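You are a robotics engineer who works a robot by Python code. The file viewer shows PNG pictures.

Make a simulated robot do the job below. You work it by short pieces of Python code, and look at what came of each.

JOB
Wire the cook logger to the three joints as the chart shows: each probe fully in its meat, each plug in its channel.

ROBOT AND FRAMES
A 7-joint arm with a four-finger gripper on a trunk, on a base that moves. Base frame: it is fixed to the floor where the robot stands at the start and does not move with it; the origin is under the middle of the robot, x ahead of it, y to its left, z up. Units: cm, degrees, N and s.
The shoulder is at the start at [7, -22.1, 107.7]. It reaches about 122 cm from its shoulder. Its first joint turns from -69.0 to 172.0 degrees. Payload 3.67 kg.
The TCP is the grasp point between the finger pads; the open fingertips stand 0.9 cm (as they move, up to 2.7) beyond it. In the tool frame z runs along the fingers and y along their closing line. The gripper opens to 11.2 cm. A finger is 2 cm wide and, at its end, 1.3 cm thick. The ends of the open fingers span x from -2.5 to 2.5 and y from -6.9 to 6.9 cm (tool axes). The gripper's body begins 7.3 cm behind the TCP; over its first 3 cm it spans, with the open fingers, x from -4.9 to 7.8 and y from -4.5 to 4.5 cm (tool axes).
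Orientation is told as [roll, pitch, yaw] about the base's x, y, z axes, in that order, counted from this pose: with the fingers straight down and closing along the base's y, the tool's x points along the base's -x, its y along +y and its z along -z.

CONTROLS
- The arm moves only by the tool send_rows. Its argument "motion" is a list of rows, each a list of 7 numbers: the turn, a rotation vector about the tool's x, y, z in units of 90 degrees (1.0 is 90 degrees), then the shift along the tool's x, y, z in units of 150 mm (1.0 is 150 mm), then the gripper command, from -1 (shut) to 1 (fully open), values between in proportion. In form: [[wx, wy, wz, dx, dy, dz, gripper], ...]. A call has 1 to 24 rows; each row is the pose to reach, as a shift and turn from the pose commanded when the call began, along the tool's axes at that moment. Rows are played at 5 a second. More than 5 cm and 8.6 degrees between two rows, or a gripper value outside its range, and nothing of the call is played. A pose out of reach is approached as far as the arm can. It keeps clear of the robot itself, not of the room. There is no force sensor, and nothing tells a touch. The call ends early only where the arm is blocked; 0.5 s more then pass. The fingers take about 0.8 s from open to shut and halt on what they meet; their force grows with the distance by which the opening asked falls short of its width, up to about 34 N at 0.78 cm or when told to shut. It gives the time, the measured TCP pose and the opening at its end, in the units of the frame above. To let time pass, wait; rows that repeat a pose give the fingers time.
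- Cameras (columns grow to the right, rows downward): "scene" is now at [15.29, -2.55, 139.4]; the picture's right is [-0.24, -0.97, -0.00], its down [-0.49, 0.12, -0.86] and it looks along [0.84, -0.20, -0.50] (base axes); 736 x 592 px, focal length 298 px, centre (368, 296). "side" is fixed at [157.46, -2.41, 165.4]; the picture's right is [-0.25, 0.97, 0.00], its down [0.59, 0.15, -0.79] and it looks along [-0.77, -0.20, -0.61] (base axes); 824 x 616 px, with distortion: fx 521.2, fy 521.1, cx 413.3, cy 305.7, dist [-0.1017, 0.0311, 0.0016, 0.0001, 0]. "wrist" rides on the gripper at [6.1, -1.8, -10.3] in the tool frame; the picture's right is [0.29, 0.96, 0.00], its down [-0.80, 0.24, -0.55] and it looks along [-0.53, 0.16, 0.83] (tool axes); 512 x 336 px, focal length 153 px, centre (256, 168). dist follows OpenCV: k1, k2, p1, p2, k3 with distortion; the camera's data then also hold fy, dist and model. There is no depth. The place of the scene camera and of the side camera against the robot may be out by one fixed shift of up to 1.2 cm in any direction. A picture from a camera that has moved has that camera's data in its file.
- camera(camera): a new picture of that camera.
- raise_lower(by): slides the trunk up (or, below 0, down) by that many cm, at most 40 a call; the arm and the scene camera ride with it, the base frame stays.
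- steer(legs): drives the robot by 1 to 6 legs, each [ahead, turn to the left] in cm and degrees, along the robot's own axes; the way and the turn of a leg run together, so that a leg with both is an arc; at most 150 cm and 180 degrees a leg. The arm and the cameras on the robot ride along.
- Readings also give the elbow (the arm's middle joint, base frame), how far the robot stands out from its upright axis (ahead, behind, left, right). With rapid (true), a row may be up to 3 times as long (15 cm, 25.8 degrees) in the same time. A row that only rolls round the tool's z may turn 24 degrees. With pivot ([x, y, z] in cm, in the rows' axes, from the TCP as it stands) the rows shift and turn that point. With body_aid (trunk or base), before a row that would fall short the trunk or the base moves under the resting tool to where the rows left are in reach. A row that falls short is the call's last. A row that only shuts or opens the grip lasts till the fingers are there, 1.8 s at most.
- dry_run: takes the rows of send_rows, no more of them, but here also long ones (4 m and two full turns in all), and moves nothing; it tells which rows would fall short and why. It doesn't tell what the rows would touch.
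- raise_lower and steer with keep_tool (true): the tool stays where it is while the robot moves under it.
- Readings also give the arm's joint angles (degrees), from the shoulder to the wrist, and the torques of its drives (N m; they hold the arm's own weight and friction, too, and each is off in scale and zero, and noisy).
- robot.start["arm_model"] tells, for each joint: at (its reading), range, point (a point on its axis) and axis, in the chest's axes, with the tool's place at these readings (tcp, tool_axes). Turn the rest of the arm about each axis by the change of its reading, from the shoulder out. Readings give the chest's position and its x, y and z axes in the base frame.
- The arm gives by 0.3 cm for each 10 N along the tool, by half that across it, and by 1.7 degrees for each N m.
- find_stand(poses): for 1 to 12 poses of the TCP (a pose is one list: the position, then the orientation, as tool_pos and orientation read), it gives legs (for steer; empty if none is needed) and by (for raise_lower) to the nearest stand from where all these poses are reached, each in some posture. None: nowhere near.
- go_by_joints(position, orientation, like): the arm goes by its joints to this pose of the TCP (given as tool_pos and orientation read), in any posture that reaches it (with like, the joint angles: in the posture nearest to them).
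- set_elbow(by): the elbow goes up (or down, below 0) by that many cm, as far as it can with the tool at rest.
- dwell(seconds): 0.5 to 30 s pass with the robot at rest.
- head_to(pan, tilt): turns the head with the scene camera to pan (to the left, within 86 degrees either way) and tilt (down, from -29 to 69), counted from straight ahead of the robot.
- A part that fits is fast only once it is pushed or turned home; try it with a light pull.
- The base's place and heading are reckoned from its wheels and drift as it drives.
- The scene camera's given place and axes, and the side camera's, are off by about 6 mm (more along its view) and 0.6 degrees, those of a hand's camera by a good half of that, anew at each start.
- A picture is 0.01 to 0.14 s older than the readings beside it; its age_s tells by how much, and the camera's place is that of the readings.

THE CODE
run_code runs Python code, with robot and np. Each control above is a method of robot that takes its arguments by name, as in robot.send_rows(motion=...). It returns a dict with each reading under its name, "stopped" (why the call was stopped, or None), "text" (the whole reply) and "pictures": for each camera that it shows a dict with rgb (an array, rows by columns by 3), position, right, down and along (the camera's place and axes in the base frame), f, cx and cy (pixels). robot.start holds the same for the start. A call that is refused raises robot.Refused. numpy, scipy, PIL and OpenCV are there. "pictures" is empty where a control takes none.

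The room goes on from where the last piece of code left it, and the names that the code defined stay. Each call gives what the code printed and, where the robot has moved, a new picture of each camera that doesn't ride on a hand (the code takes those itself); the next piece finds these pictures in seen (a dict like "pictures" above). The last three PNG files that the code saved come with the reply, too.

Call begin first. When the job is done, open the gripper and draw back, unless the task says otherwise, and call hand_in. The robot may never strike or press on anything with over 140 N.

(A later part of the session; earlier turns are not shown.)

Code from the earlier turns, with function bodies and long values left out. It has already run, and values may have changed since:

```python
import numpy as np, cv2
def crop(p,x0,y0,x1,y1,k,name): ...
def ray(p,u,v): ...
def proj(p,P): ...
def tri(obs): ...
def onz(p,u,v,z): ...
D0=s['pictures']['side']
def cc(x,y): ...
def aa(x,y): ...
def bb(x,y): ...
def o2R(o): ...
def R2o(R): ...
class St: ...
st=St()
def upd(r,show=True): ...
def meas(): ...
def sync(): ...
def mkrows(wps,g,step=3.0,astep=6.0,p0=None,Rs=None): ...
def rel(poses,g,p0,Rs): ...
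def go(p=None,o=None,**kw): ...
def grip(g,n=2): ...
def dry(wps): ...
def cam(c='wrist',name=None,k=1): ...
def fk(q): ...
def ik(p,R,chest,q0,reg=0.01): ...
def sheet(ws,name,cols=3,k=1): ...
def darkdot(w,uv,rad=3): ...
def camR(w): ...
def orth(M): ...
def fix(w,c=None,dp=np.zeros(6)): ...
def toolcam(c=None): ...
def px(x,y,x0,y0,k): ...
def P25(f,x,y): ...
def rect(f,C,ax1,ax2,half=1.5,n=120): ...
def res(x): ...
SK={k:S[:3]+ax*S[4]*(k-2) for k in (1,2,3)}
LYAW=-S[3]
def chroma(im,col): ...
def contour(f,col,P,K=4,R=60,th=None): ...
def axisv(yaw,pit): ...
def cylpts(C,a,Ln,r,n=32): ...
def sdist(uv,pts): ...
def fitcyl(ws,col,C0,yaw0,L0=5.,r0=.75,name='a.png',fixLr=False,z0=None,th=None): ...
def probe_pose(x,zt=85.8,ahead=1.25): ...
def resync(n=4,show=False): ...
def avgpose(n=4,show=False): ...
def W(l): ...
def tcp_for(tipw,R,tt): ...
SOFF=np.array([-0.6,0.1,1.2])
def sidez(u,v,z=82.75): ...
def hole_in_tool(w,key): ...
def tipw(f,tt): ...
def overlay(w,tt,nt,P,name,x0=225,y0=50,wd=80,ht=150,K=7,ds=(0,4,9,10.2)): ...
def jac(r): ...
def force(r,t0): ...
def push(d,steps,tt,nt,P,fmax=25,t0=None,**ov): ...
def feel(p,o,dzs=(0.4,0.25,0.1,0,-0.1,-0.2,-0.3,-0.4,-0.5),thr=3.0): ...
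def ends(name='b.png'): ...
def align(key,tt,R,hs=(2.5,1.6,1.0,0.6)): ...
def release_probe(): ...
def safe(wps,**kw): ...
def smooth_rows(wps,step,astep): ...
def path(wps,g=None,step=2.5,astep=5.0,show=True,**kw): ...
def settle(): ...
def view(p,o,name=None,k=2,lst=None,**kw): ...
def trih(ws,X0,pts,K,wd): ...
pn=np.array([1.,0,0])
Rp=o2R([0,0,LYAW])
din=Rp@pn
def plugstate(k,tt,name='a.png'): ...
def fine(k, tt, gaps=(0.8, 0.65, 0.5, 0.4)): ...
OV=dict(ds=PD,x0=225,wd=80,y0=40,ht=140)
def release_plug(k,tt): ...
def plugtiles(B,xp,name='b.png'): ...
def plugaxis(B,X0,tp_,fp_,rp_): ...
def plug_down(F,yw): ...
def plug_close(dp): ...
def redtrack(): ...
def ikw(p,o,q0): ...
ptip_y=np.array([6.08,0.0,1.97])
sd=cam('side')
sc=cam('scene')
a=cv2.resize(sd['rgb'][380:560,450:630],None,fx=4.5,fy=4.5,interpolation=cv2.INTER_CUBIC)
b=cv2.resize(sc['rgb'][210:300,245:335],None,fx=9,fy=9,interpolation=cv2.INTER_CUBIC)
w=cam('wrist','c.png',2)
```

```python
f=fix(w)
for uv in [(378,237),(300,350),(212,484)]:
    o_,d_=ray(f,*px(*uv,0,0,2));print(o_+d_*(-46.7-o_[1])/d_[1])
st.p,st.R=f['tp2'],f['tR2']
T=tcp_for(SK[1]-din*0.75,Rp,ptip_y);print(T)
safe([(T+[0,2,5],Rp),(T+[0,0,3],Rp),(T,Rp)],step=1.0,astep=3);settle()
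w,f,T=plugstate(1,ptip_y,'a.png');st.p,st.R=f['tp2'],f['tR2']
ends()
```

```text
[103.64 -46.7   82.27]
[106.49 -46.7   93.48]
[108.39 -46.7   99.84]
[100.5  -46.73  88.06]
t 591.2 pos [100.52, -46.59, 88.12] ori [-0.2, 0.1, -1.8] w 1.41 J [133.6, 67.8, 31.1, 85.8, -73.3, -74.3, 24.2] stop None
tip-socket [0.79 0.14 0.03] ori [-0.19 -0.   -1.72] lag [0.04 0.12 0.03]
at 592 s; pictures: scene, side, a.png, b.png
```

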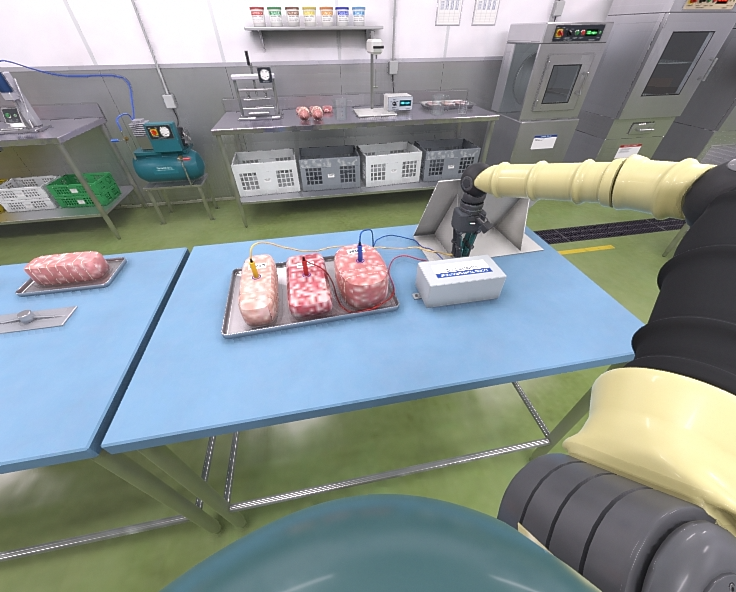

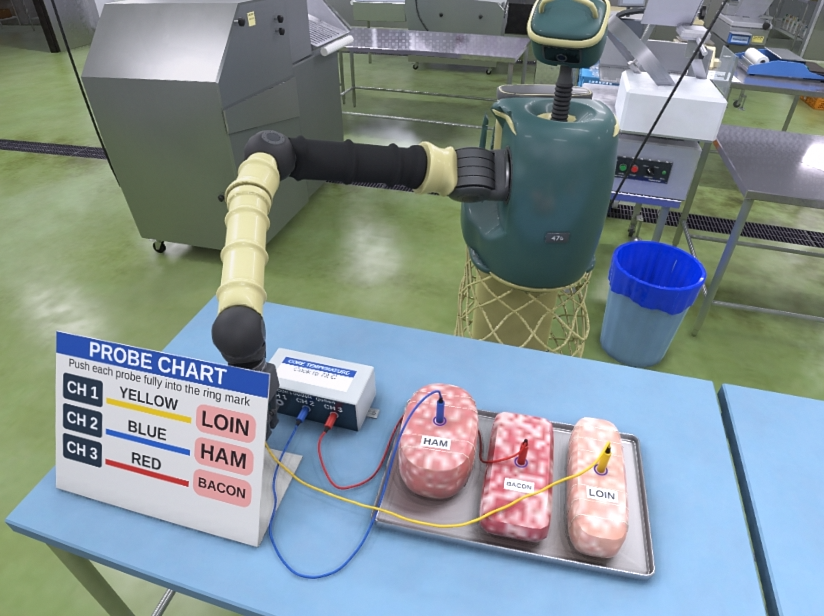

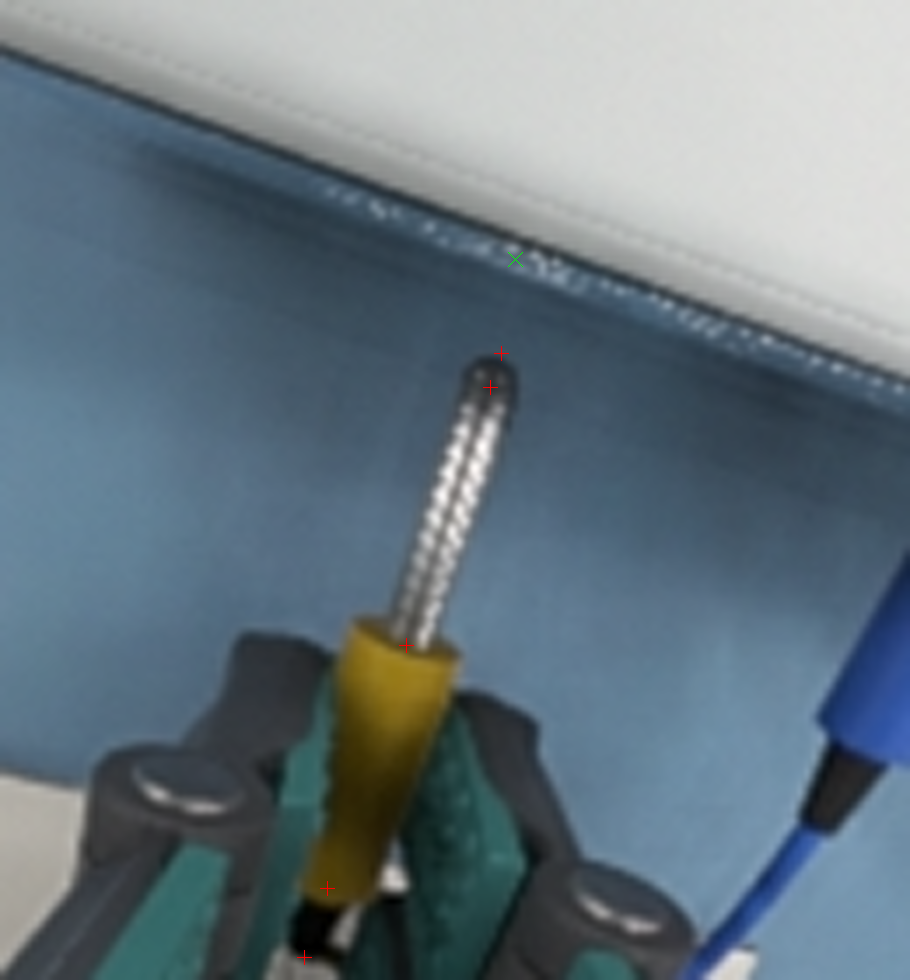

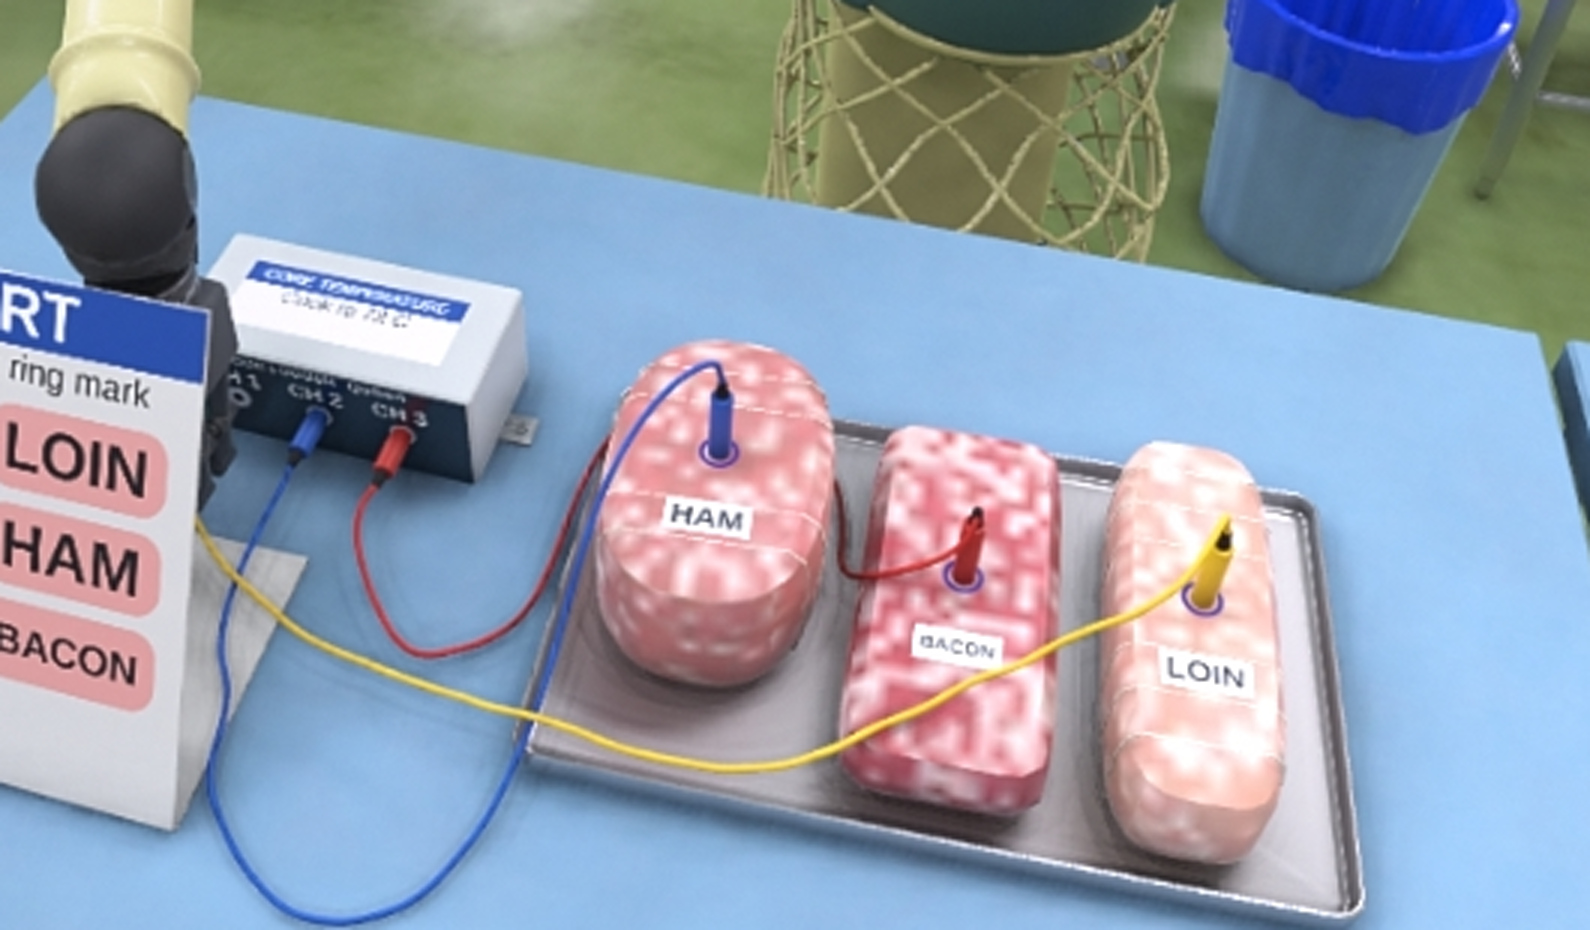

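```python
fine(1,ptip_y,gaps=(0.7,0.6,0.5,0.4))
push(din,[0.15,0.15,0.15,0.15,0.2,0.2,0.3],ptip_y,pn,SK[1],fmax=9,**OV)
```

```text
[[ 0.1   0.01 -0.02]
 [-0.04 -0.13  0.02]
 [-0.07  0.    0.04]
 [-0.01  0.07  0.04]] [ 0.37 -0.13  0.14]
depth -0.14 tip-hole [ 0.14  0.   -0.05] lag [-0.01  0.02 -0.06] F [-0. -0. -0.] w 1.41
depth -0.06 tip-hole [ 0.06 -0.07 -0.04] lag [ 0.06 -0.06 -0.05] F [0.1 0.1 0.2] w 1.41
depth 0.17 tip-hole [-0.17 -0.05 -0.05] lag [-0.02 -0.04 -0.05] F [ 0.2 -0.9  0.6] w 1.41
depth 0.28 tip-hole [-0.27  0.06  0.07] lag [0.03 0.07 0.07] F [-0.5 -0.3  0.7] w 1.41
depth 0.42 tip-hole [-0.42 -0.06  0.06] lag [ 0.08 -0.06  0.07] F [ 0.4 -0.4 -0.3] w 1.41
depth 0.72 tip-hole [-0.72  0.01  0.06] lag [-0.02  0.01  0.07] F [-0.6 -0.9  0.6] w 1.41
depth 0.93 tip-hole [-0.93 -0.07  0.07] lag [ 0.07 -0.09  0.08] F [ 0.4 -1.3 -0.9] w 1.41
at 605 s; pictures: scene, side, a.png
```

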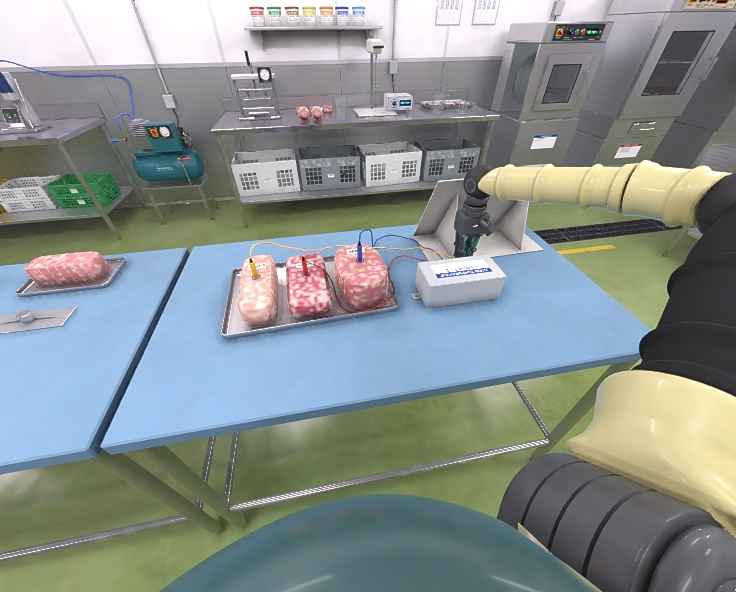

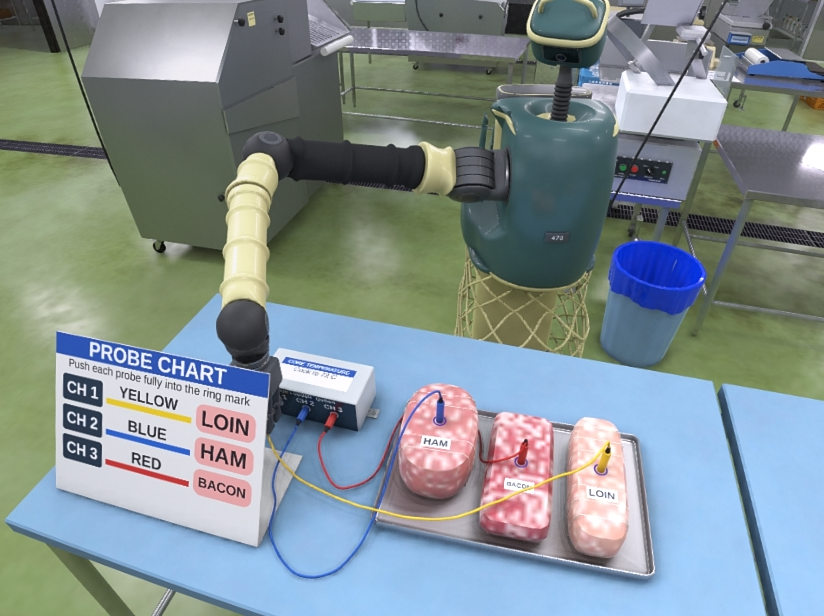

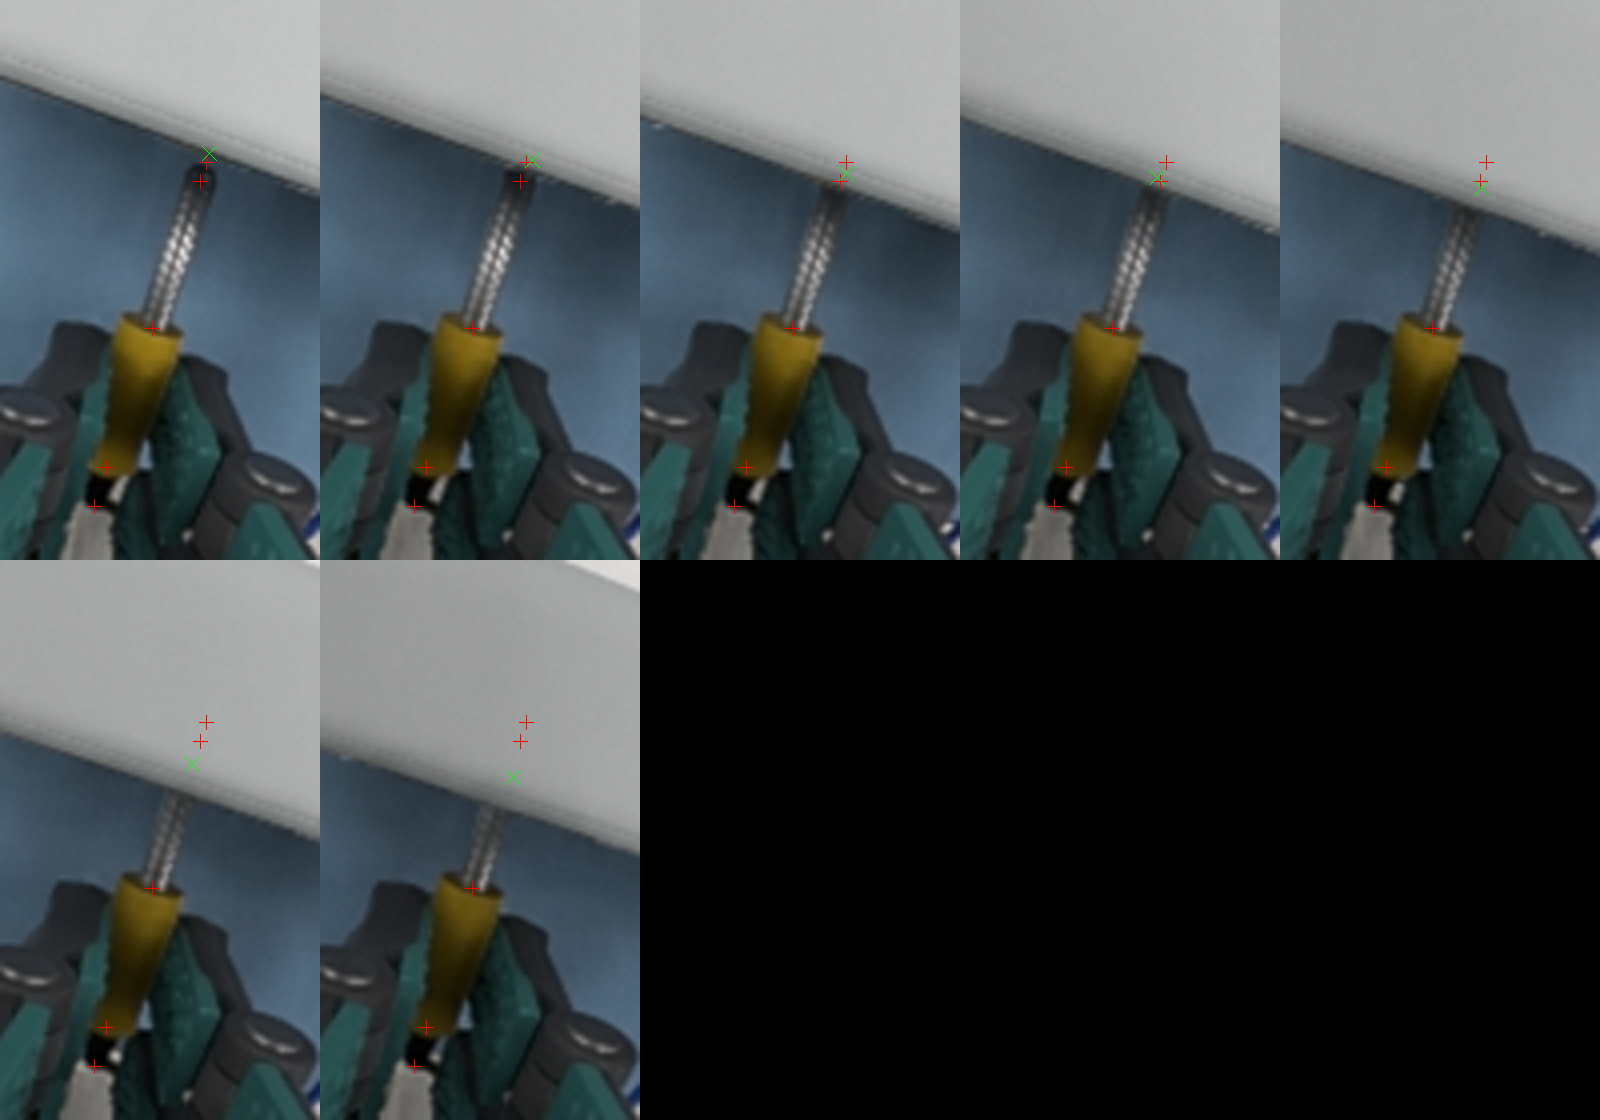

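```python
push(din,[0.4,0.4,0.3,0.3,0.3,0.3,0.25,0.2,0.2,0.15],ptip_y,pn,SK[1],fmax=21,t0=st.t0,**OV)
```

```text
depth 1.35 tip-hole [-1.35 -0.01  0.02] lag [ 0.04 -0.04  0.06] F [ 2.7  0.6 -1.3] w 1.41
depth 1.67 tip-hole [-1.67 -0.03  0.01] lag [ 0.12 -0.05  0.03] F [ 3.4 -2.3 -0.8] w 1.41
depth 1.82 tip-hole [-1.83 -0.    0.04] lag [ 0.26 -0.03  0.07] F [ 6.6 -3.5 -1. ] w 1.41
depth 2.00 tip-hole [-2.   -0.05 -0.05] lag [ 0.38 -0.09  0.02] F [11.9 -2.4 -1.4] w 1.41
depth 2.34 tip-hole [-2.34  0.02  0.1 ] lag [ 0.34 -0.01  0.15] F [ 9.3 -3.8  0.2] w 1.41
depth 2.77 tip-hole [-2.77  0.07  0.01] lag [0.21 0.03 0.06] F [ 9.3 -4.1 -1.7] w 1.41
depth 2.90 tip-hole [-2.9  -0.03  0.05] lag [ 0.33 -0.06  0.11] F [ 8.7 -3.2 -1.2] w 1.41
depth 3.01 tip-hole [-3.01 -0.07 -0.04] lag [ 0.41 -0.15  0.03] F [12.6 -0.9 -1.6] w 1.41
depth 3.01 tip-hole [-3.01 -0.07  0.  ] lag [ 0.6  -0.17  0.1 ] F [24.1  0.7 -6.3] w 1.41
at 617 s; pictures: scene, side, a.png
```

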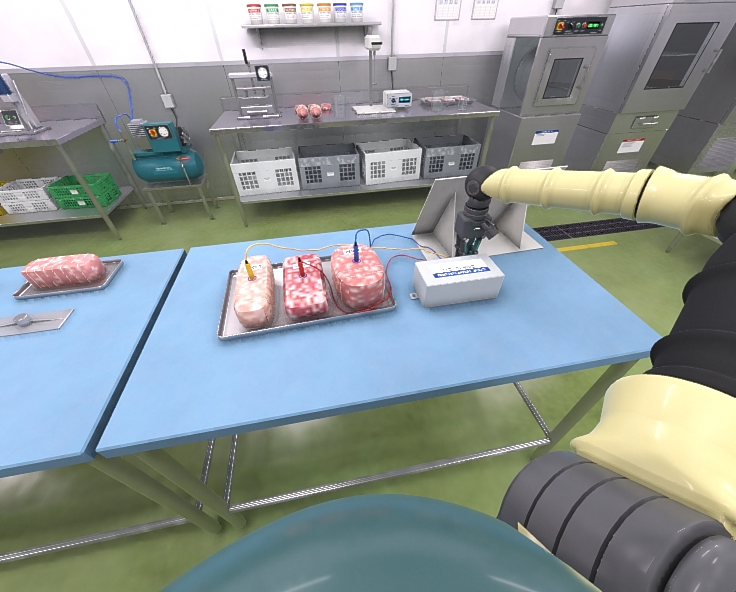

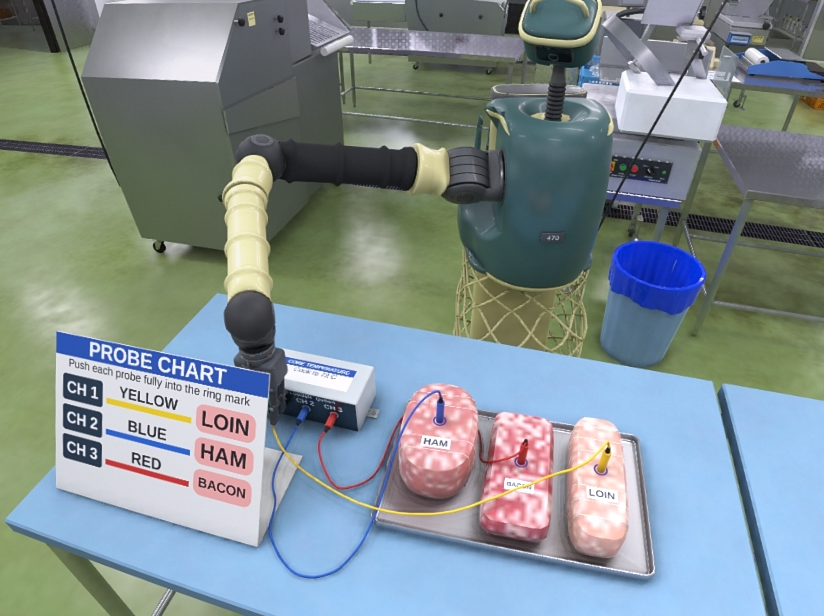

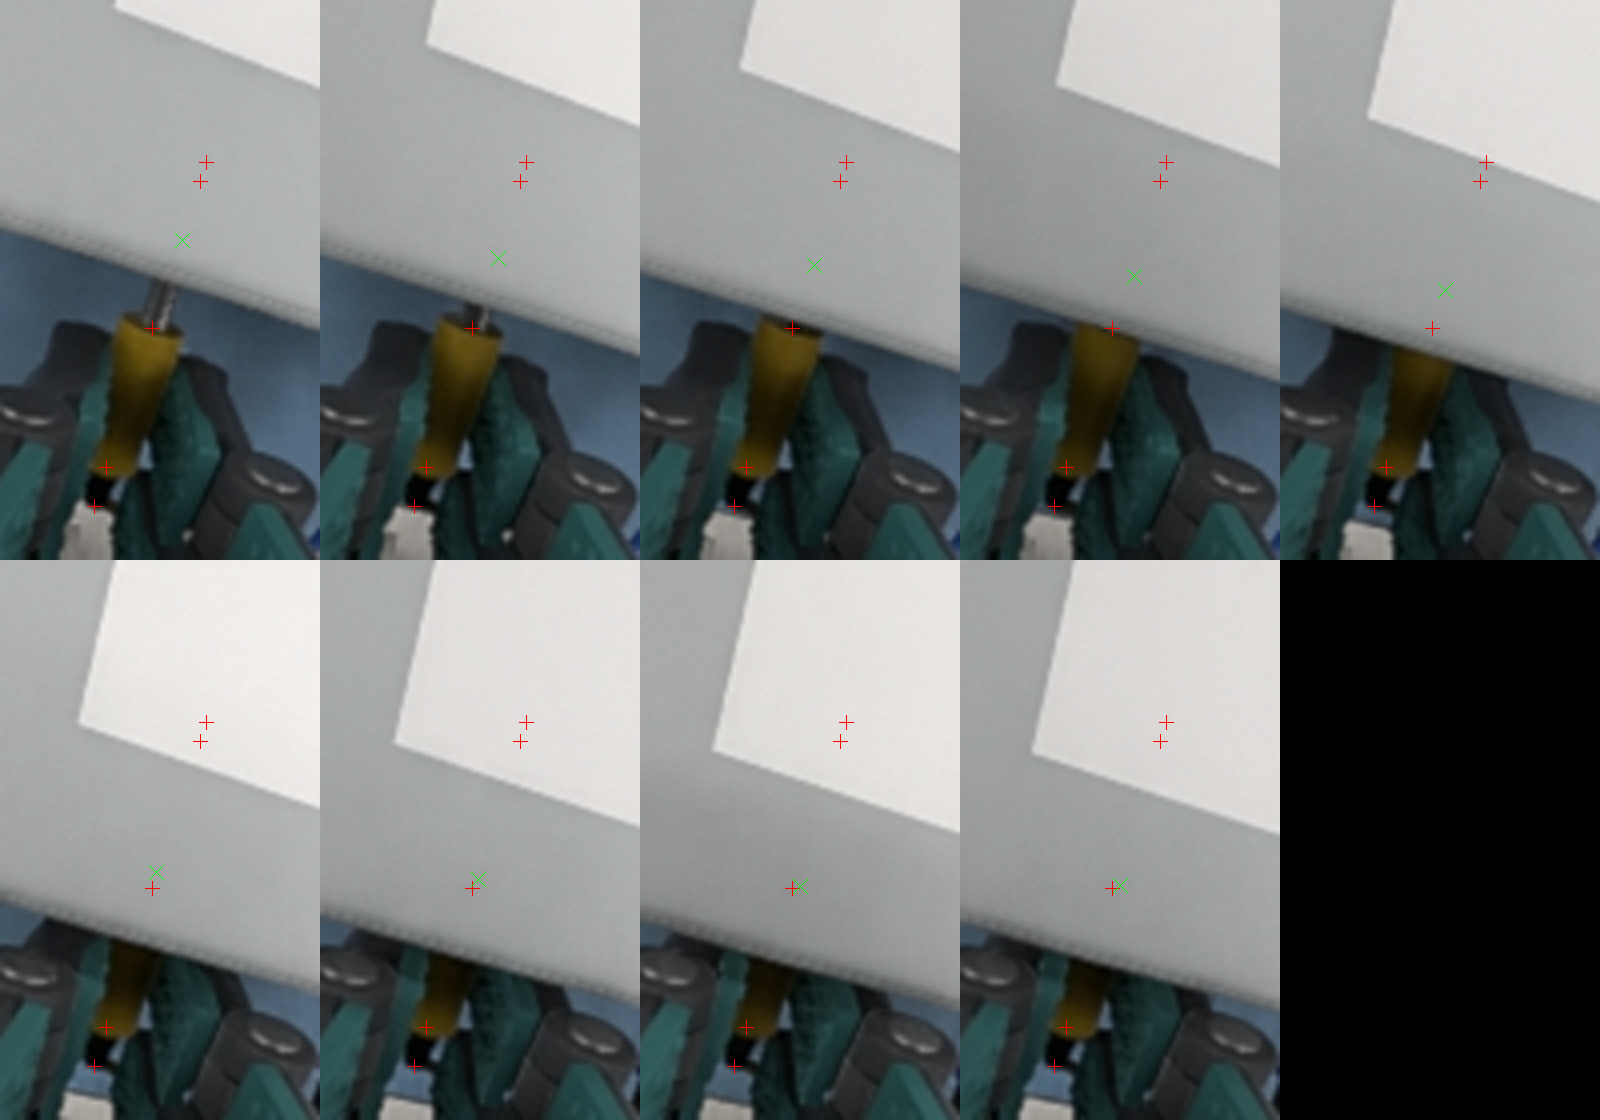

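```python
def chest(): return st.r['chest position'],st.r['chest axes'][2],st.r['robot x, y, heading']
st.r=robot.dwell(seconds=0.5);print(chest(),force(st.r,st.t0).round(1))
for s_ in (-0.15,-0.15,-0.12,-0.1):
    go(st.p+din*s_,step=0.4,show=False);settle();f=fix(cam())
    print('depth %.2f'%((tipw(f,ptip_y)-SK[1])@din),f['tp2']-st.p,force(st.r,st.t0).round(1),chest())
```

```text
([14.94, -1.75, 110.0], [0.0061, -0.0148, 0.9999], [14.23, -0.0, 14.7]) [24.3 -0.6 -4.4]
depth 2.95 [ 0.52 -0.13  0.07] [16.5 -2.9 -4.9] ([15.01, -1.97, 110.11], [0.006, -0.0167, 0.9998], [14.23, -0.0, 14.7])
depth 3.00 [ 0.33 -0.06  0.06] [11.7 -3.3 -2. ] ([14.88, -1.96, 110.07], [0.0053, -0.0153, 0.9999], [14.23, -0.0, 14.7])
depth 3.02 [ 0.2  -0.16  0.03] [ 6.3 -3.1 -1.8] ([14.87, -1.27, 110.14], [0.0039, -0.0112, 0.9999], [14.23, -0.0, 14.7])
depth 3.01 [ 0.11 -0.01  0.03] [ 1.7 -2.5 -2.2] ([14.63, -0.85, 109.93], [0.0026, -0.0073, 1.0], [14.23, -0.0, 14.7])
at 621 s; pictures: scene, side
```

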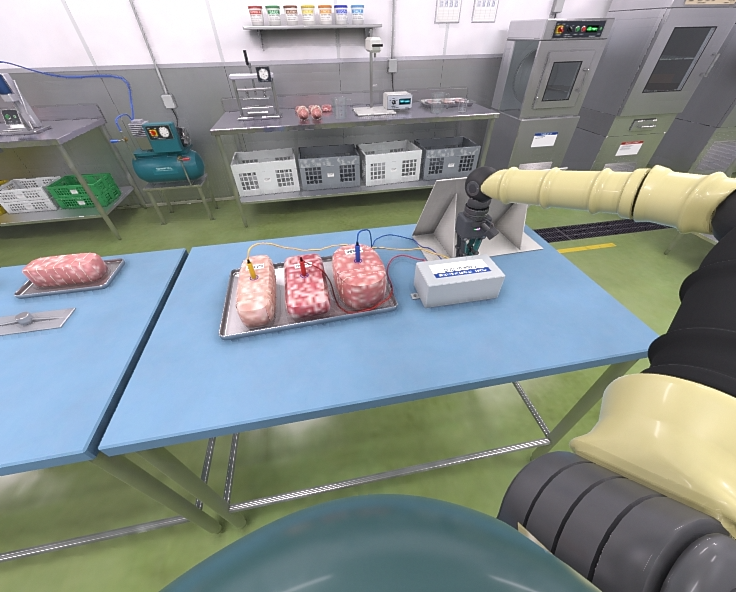

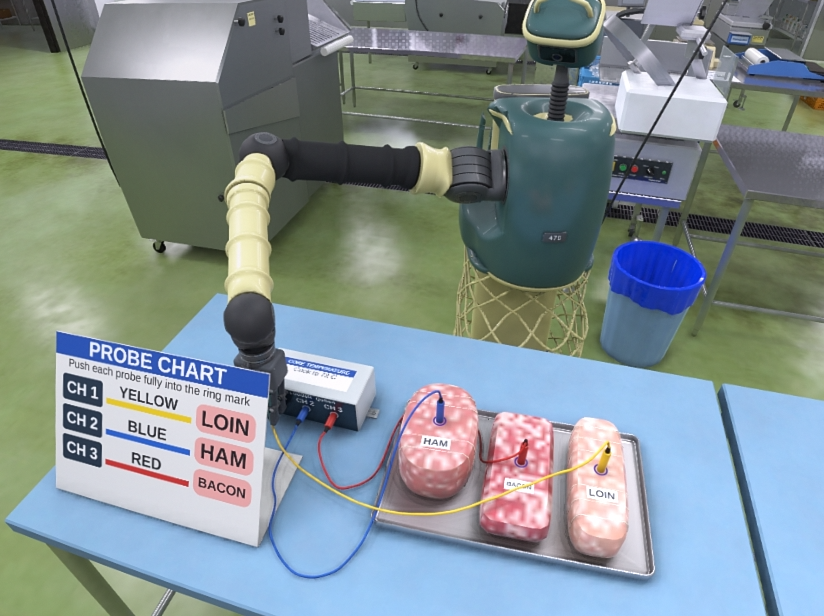

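```python
go(st.p-din*0.08,step=0.4,show=False);st.r=robot.dwell(seconds=2);f=fix(cam())
print('depth %.2f'%((tipw(f,ptip_y)-SK[1])@din),f['tp2']-st.p,force(st.r,st.t0).round(1),chest())
grip(-0.62,3);st.r=robot.dwell(seconds=1.5);print(chest());grip(-0.45,3);st.r=robot.dwell(seconds=1.5);print(chest())
w0=cam()
go(st.p+[0.3,0,4],step=0.7);settle()
w1=cam()
go(st.p+[2,2,5],step=1);settle();print(chest())
w2=cam()
sheet([w['rgb'][20:240,170:350] for w in (w0,w1,w2)],'a.png',3,3)
ends()
```

```text
depth 3.01 [ 0.03 -0.01  0.03] [-0.3 -2.4 -4. ] ([14.62, -1.01, 110.0], [0.0026, -0.0079, 1.0], [14.23, -0.0, 14.7])
t 625.7 pos [96.6, -46.53, 88.21] ori [-0.2, -0.1, -1.3] w 2.18 J [139.1, 72.4, 29.0, 92.3, -77.3, -76.6, 27.3] stop None
([14.42, -0.27, 109.91], [0.0006, -0.001, 1.0], [14.23, 0.01, 14.7])
t 628.8 pos [96.67, -46.67, 88.02] ori [-0.1, 0.0, -1.3] w 3.03 J [138.9, 72.5, 29.0, 92.0, -77.1, -76.4, 26.9] stop None
([14.41, -0.24, 109.91], [0.0005, -0.0008, 1.0], [14.23, 0.01, 14.7])
t 632.4 pos [97.01, -46.7, 92.07] ori [0.0, 0.0, -1.3] w 3.03 J [140.3, 72.7, 31.3, 91.4, -76.9, -80.3, 26.7] stop None
t 634.8 pos [98.97, -44.67, 97.12] ori [-0.1, 0.0, -1.3] w 3.03 J [141.0, 68.1, 32.7, 88.4, -72.9, -82.5, 26.4] stop None
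([14.47, -0.18, 109.81], [0.0005, -0.0008, 1.0], [14.23, 0.01, 14.7])
at 635 s; pictures: scene, side, a.png, b.png
```

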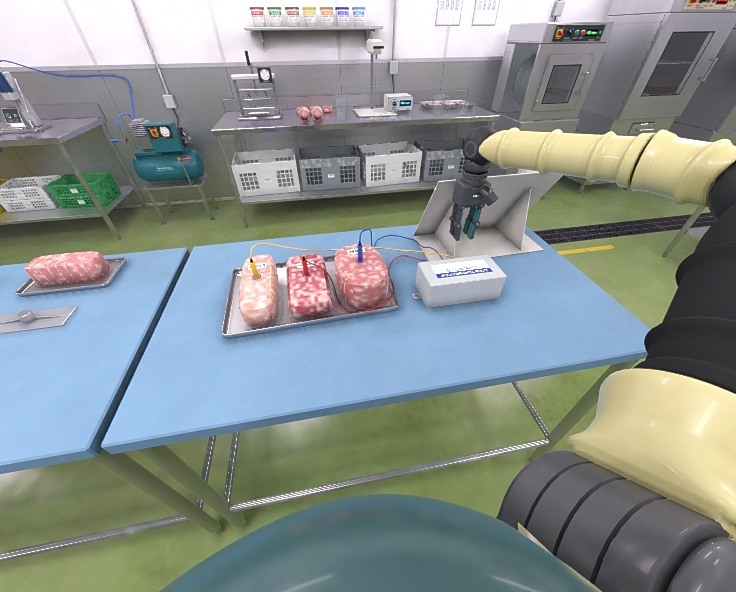

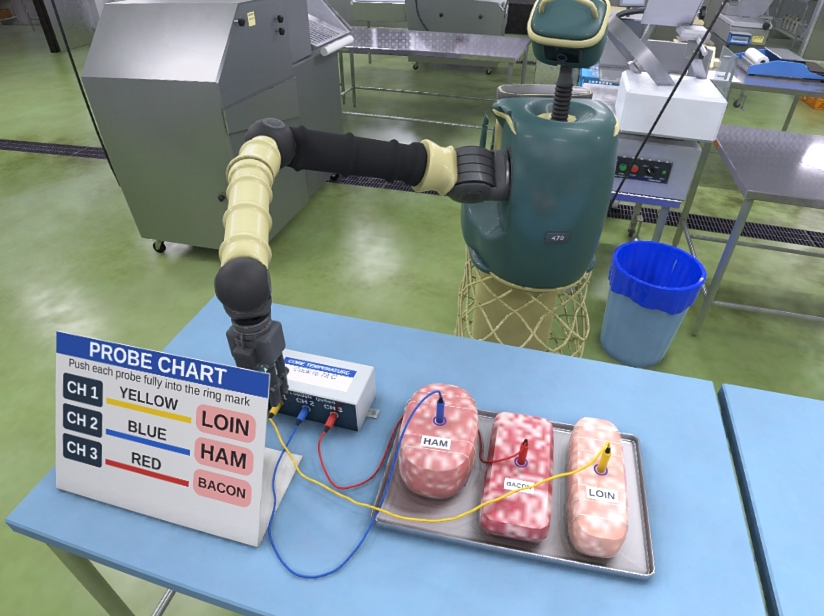

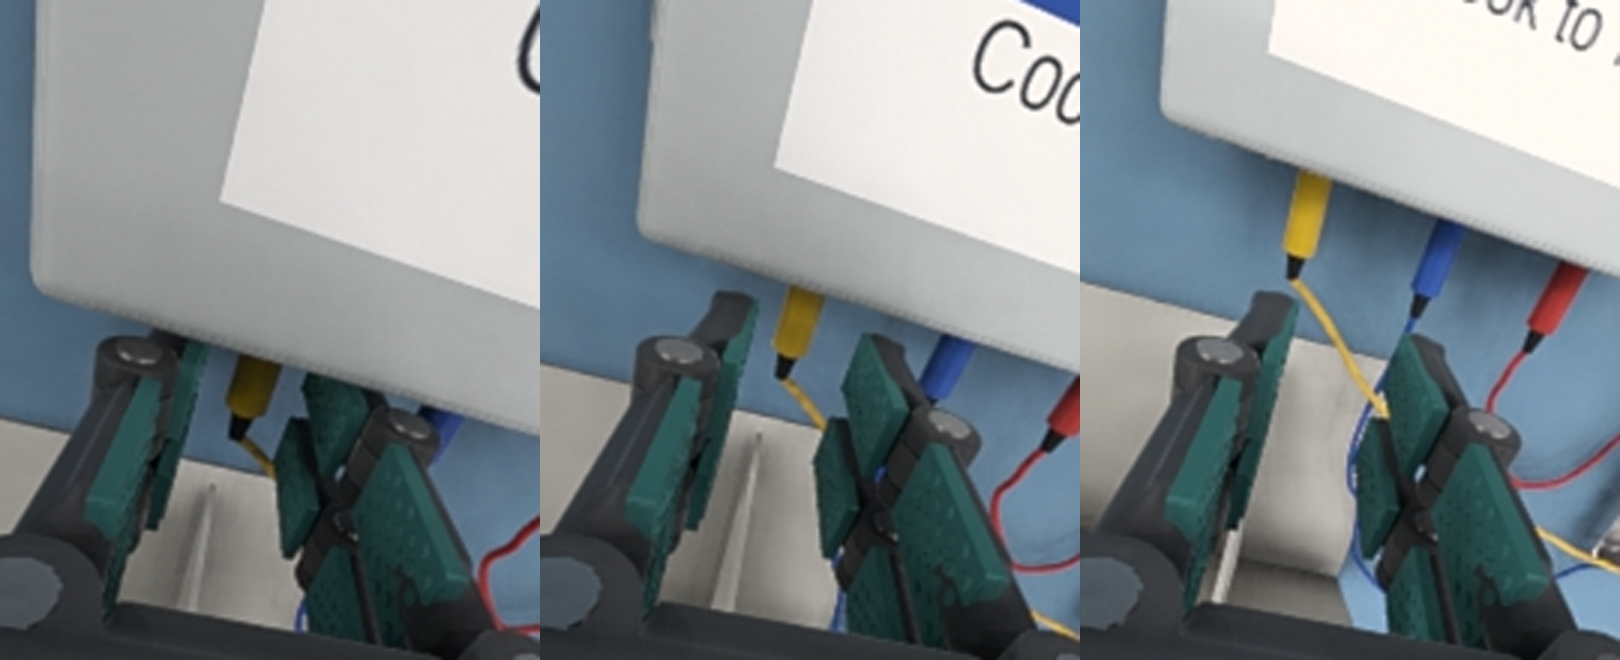

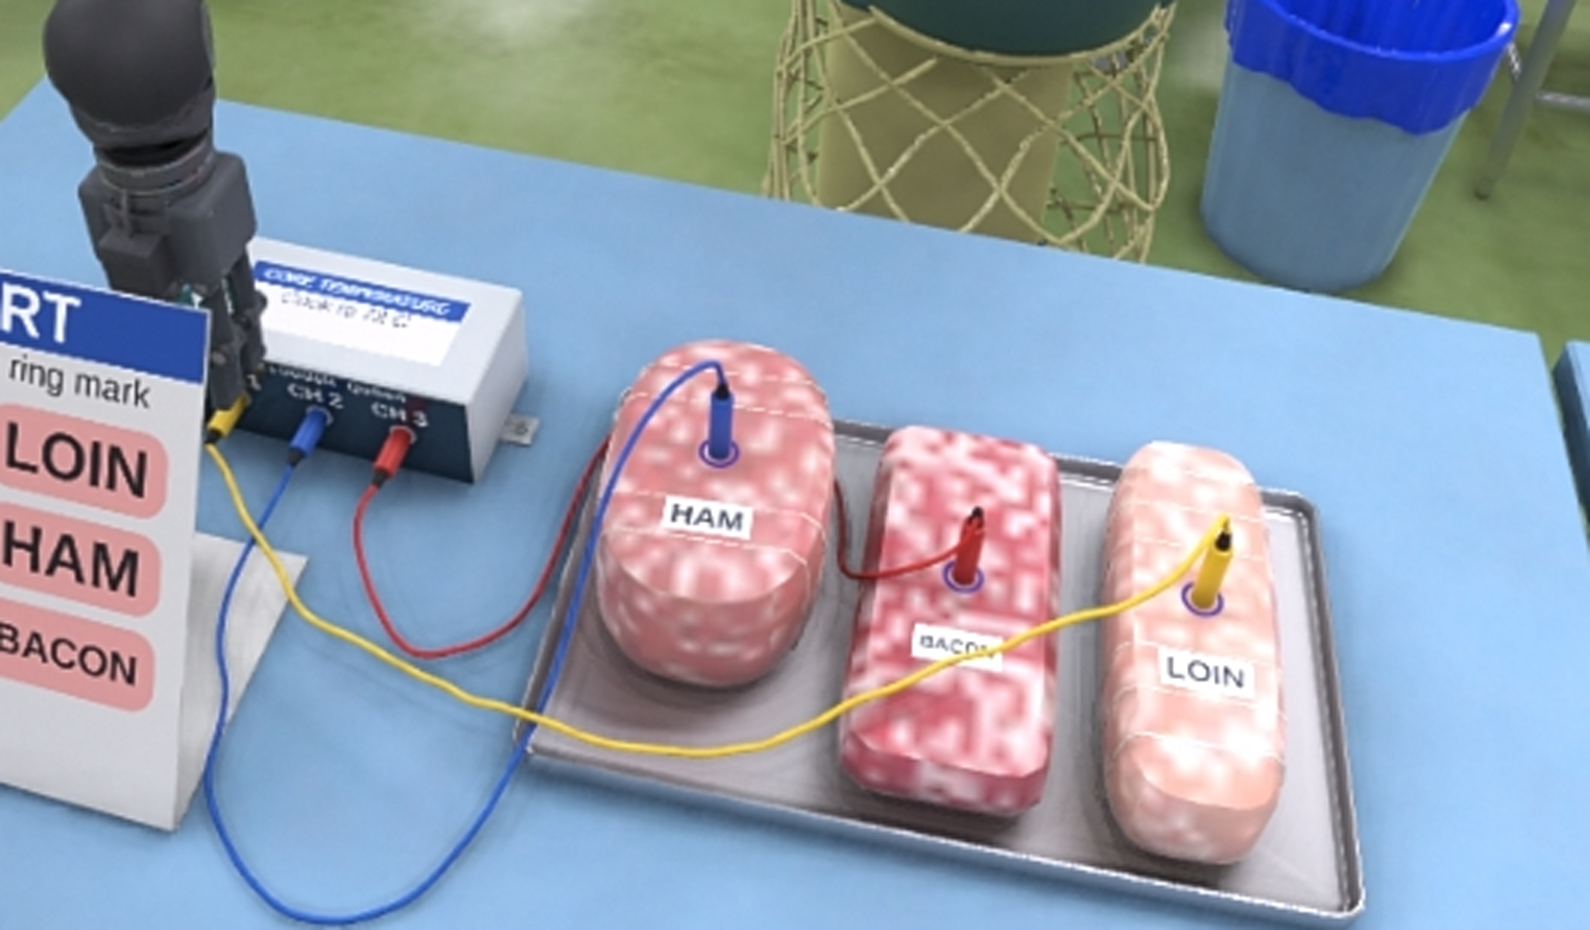

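```python
r=robot.camera(camera='side')
print(r['text'][:1500])
ends()
```

```text
taken
at 635 s; pictures: b.png
```

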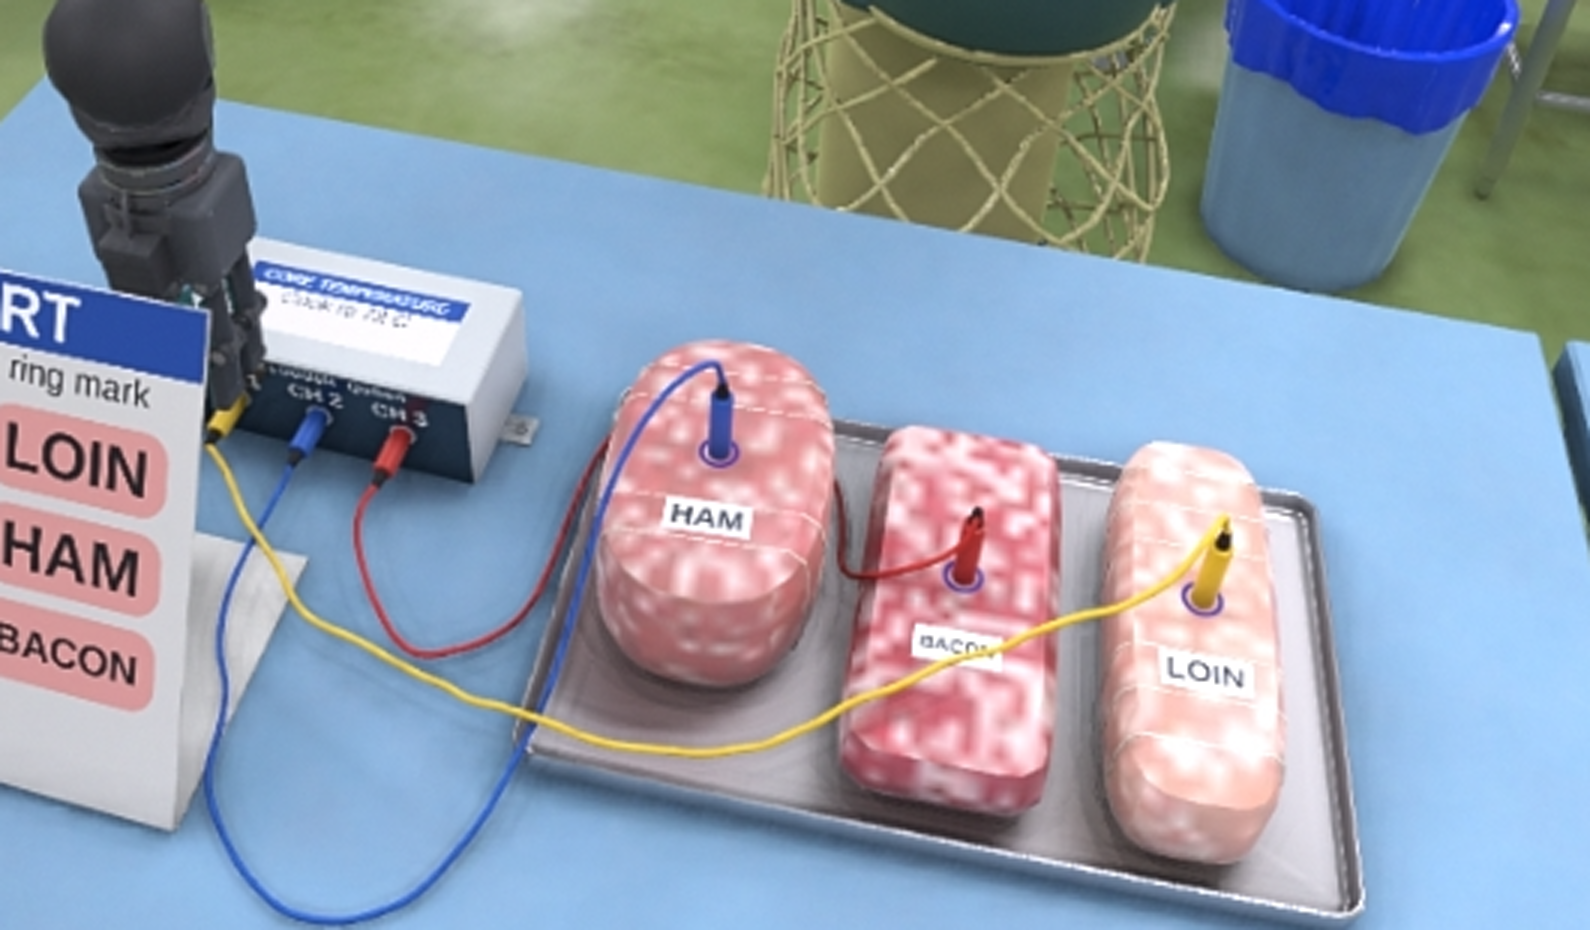

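```python
print(st.p, st.g)
for l in ([[95,-43,103,0,0,0],[90,-40,110,0,0,0]],
          [[95,-43,103,0,0,0],[90,-40,110,0,0,0],[85,-35,114,0,-20,0]],
          [[95,-43,103,0,0,0],[90,-40,110,0,0,0],[85,-30,112,0,-35,0],[85,-13,104,0,-52,0]]):
    print(dry(W(l)))
```

```text
[ 99.   -44.64  97.06] -0.45
every row is in reach
every row is in reach
every row is in reach
at 635 s; pictures: scene, side
```

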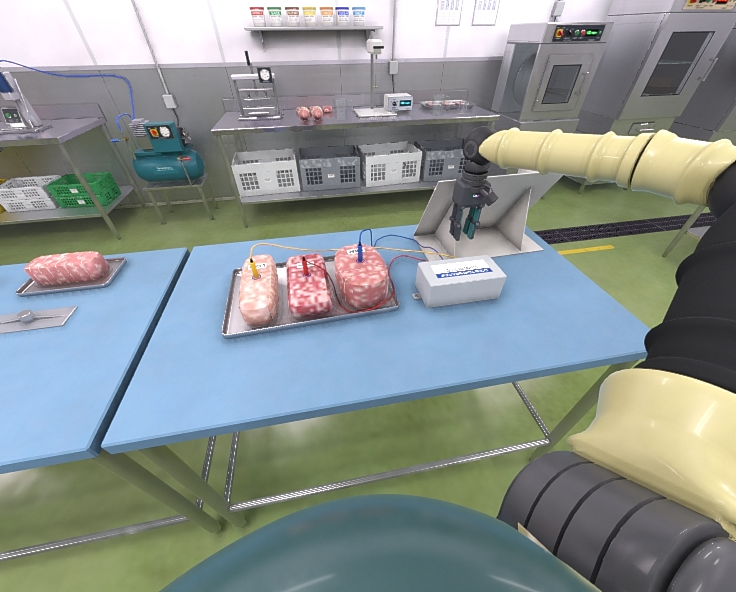

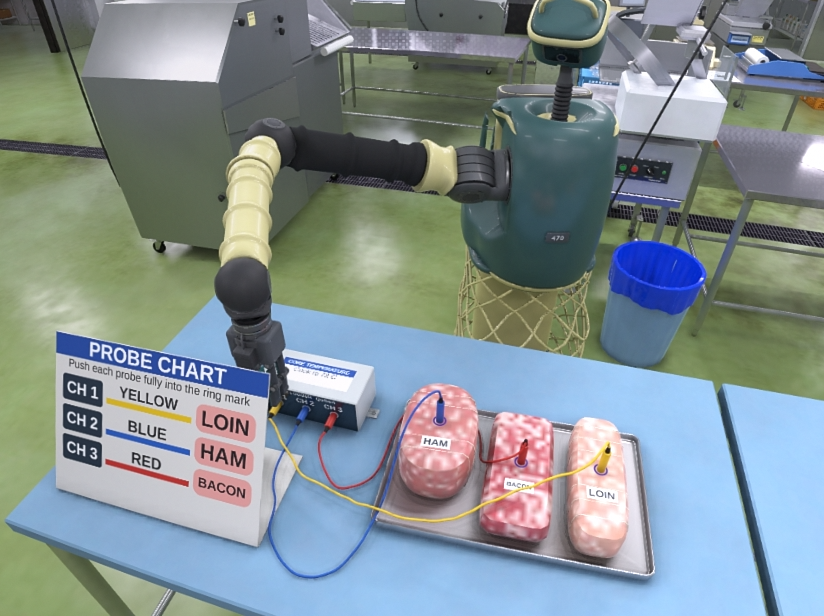

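```python
safe(W([[95,-43,103,0,0,0],[90,-40,110,0,0,0],[83,-30,112,0,-35,0]]),step=1.8,astep=3)
settle()
print(st.r['tool_pos'],st.r['orientation'],st.r.get('joints'))
print(dry(W([[82,-13,104,0,-52,0],[82,2,102,0,-52,0],[82,16,102,0,-52,0]])))
ends()
```

```text
t 641.4 pos [83.22, -29.99, 112.05] ori [-0.5, -35.0, 0.1] w 3.03 J [149.0, 85.2, 56.7, 130.0, -100.2, -88.6, 57.2] stop None
[83.21, -30.0, 112.05] [-0.4, -34.9, 0.1] None
every row is in reach
at 642 s; pictures: scene, side, b.png
```

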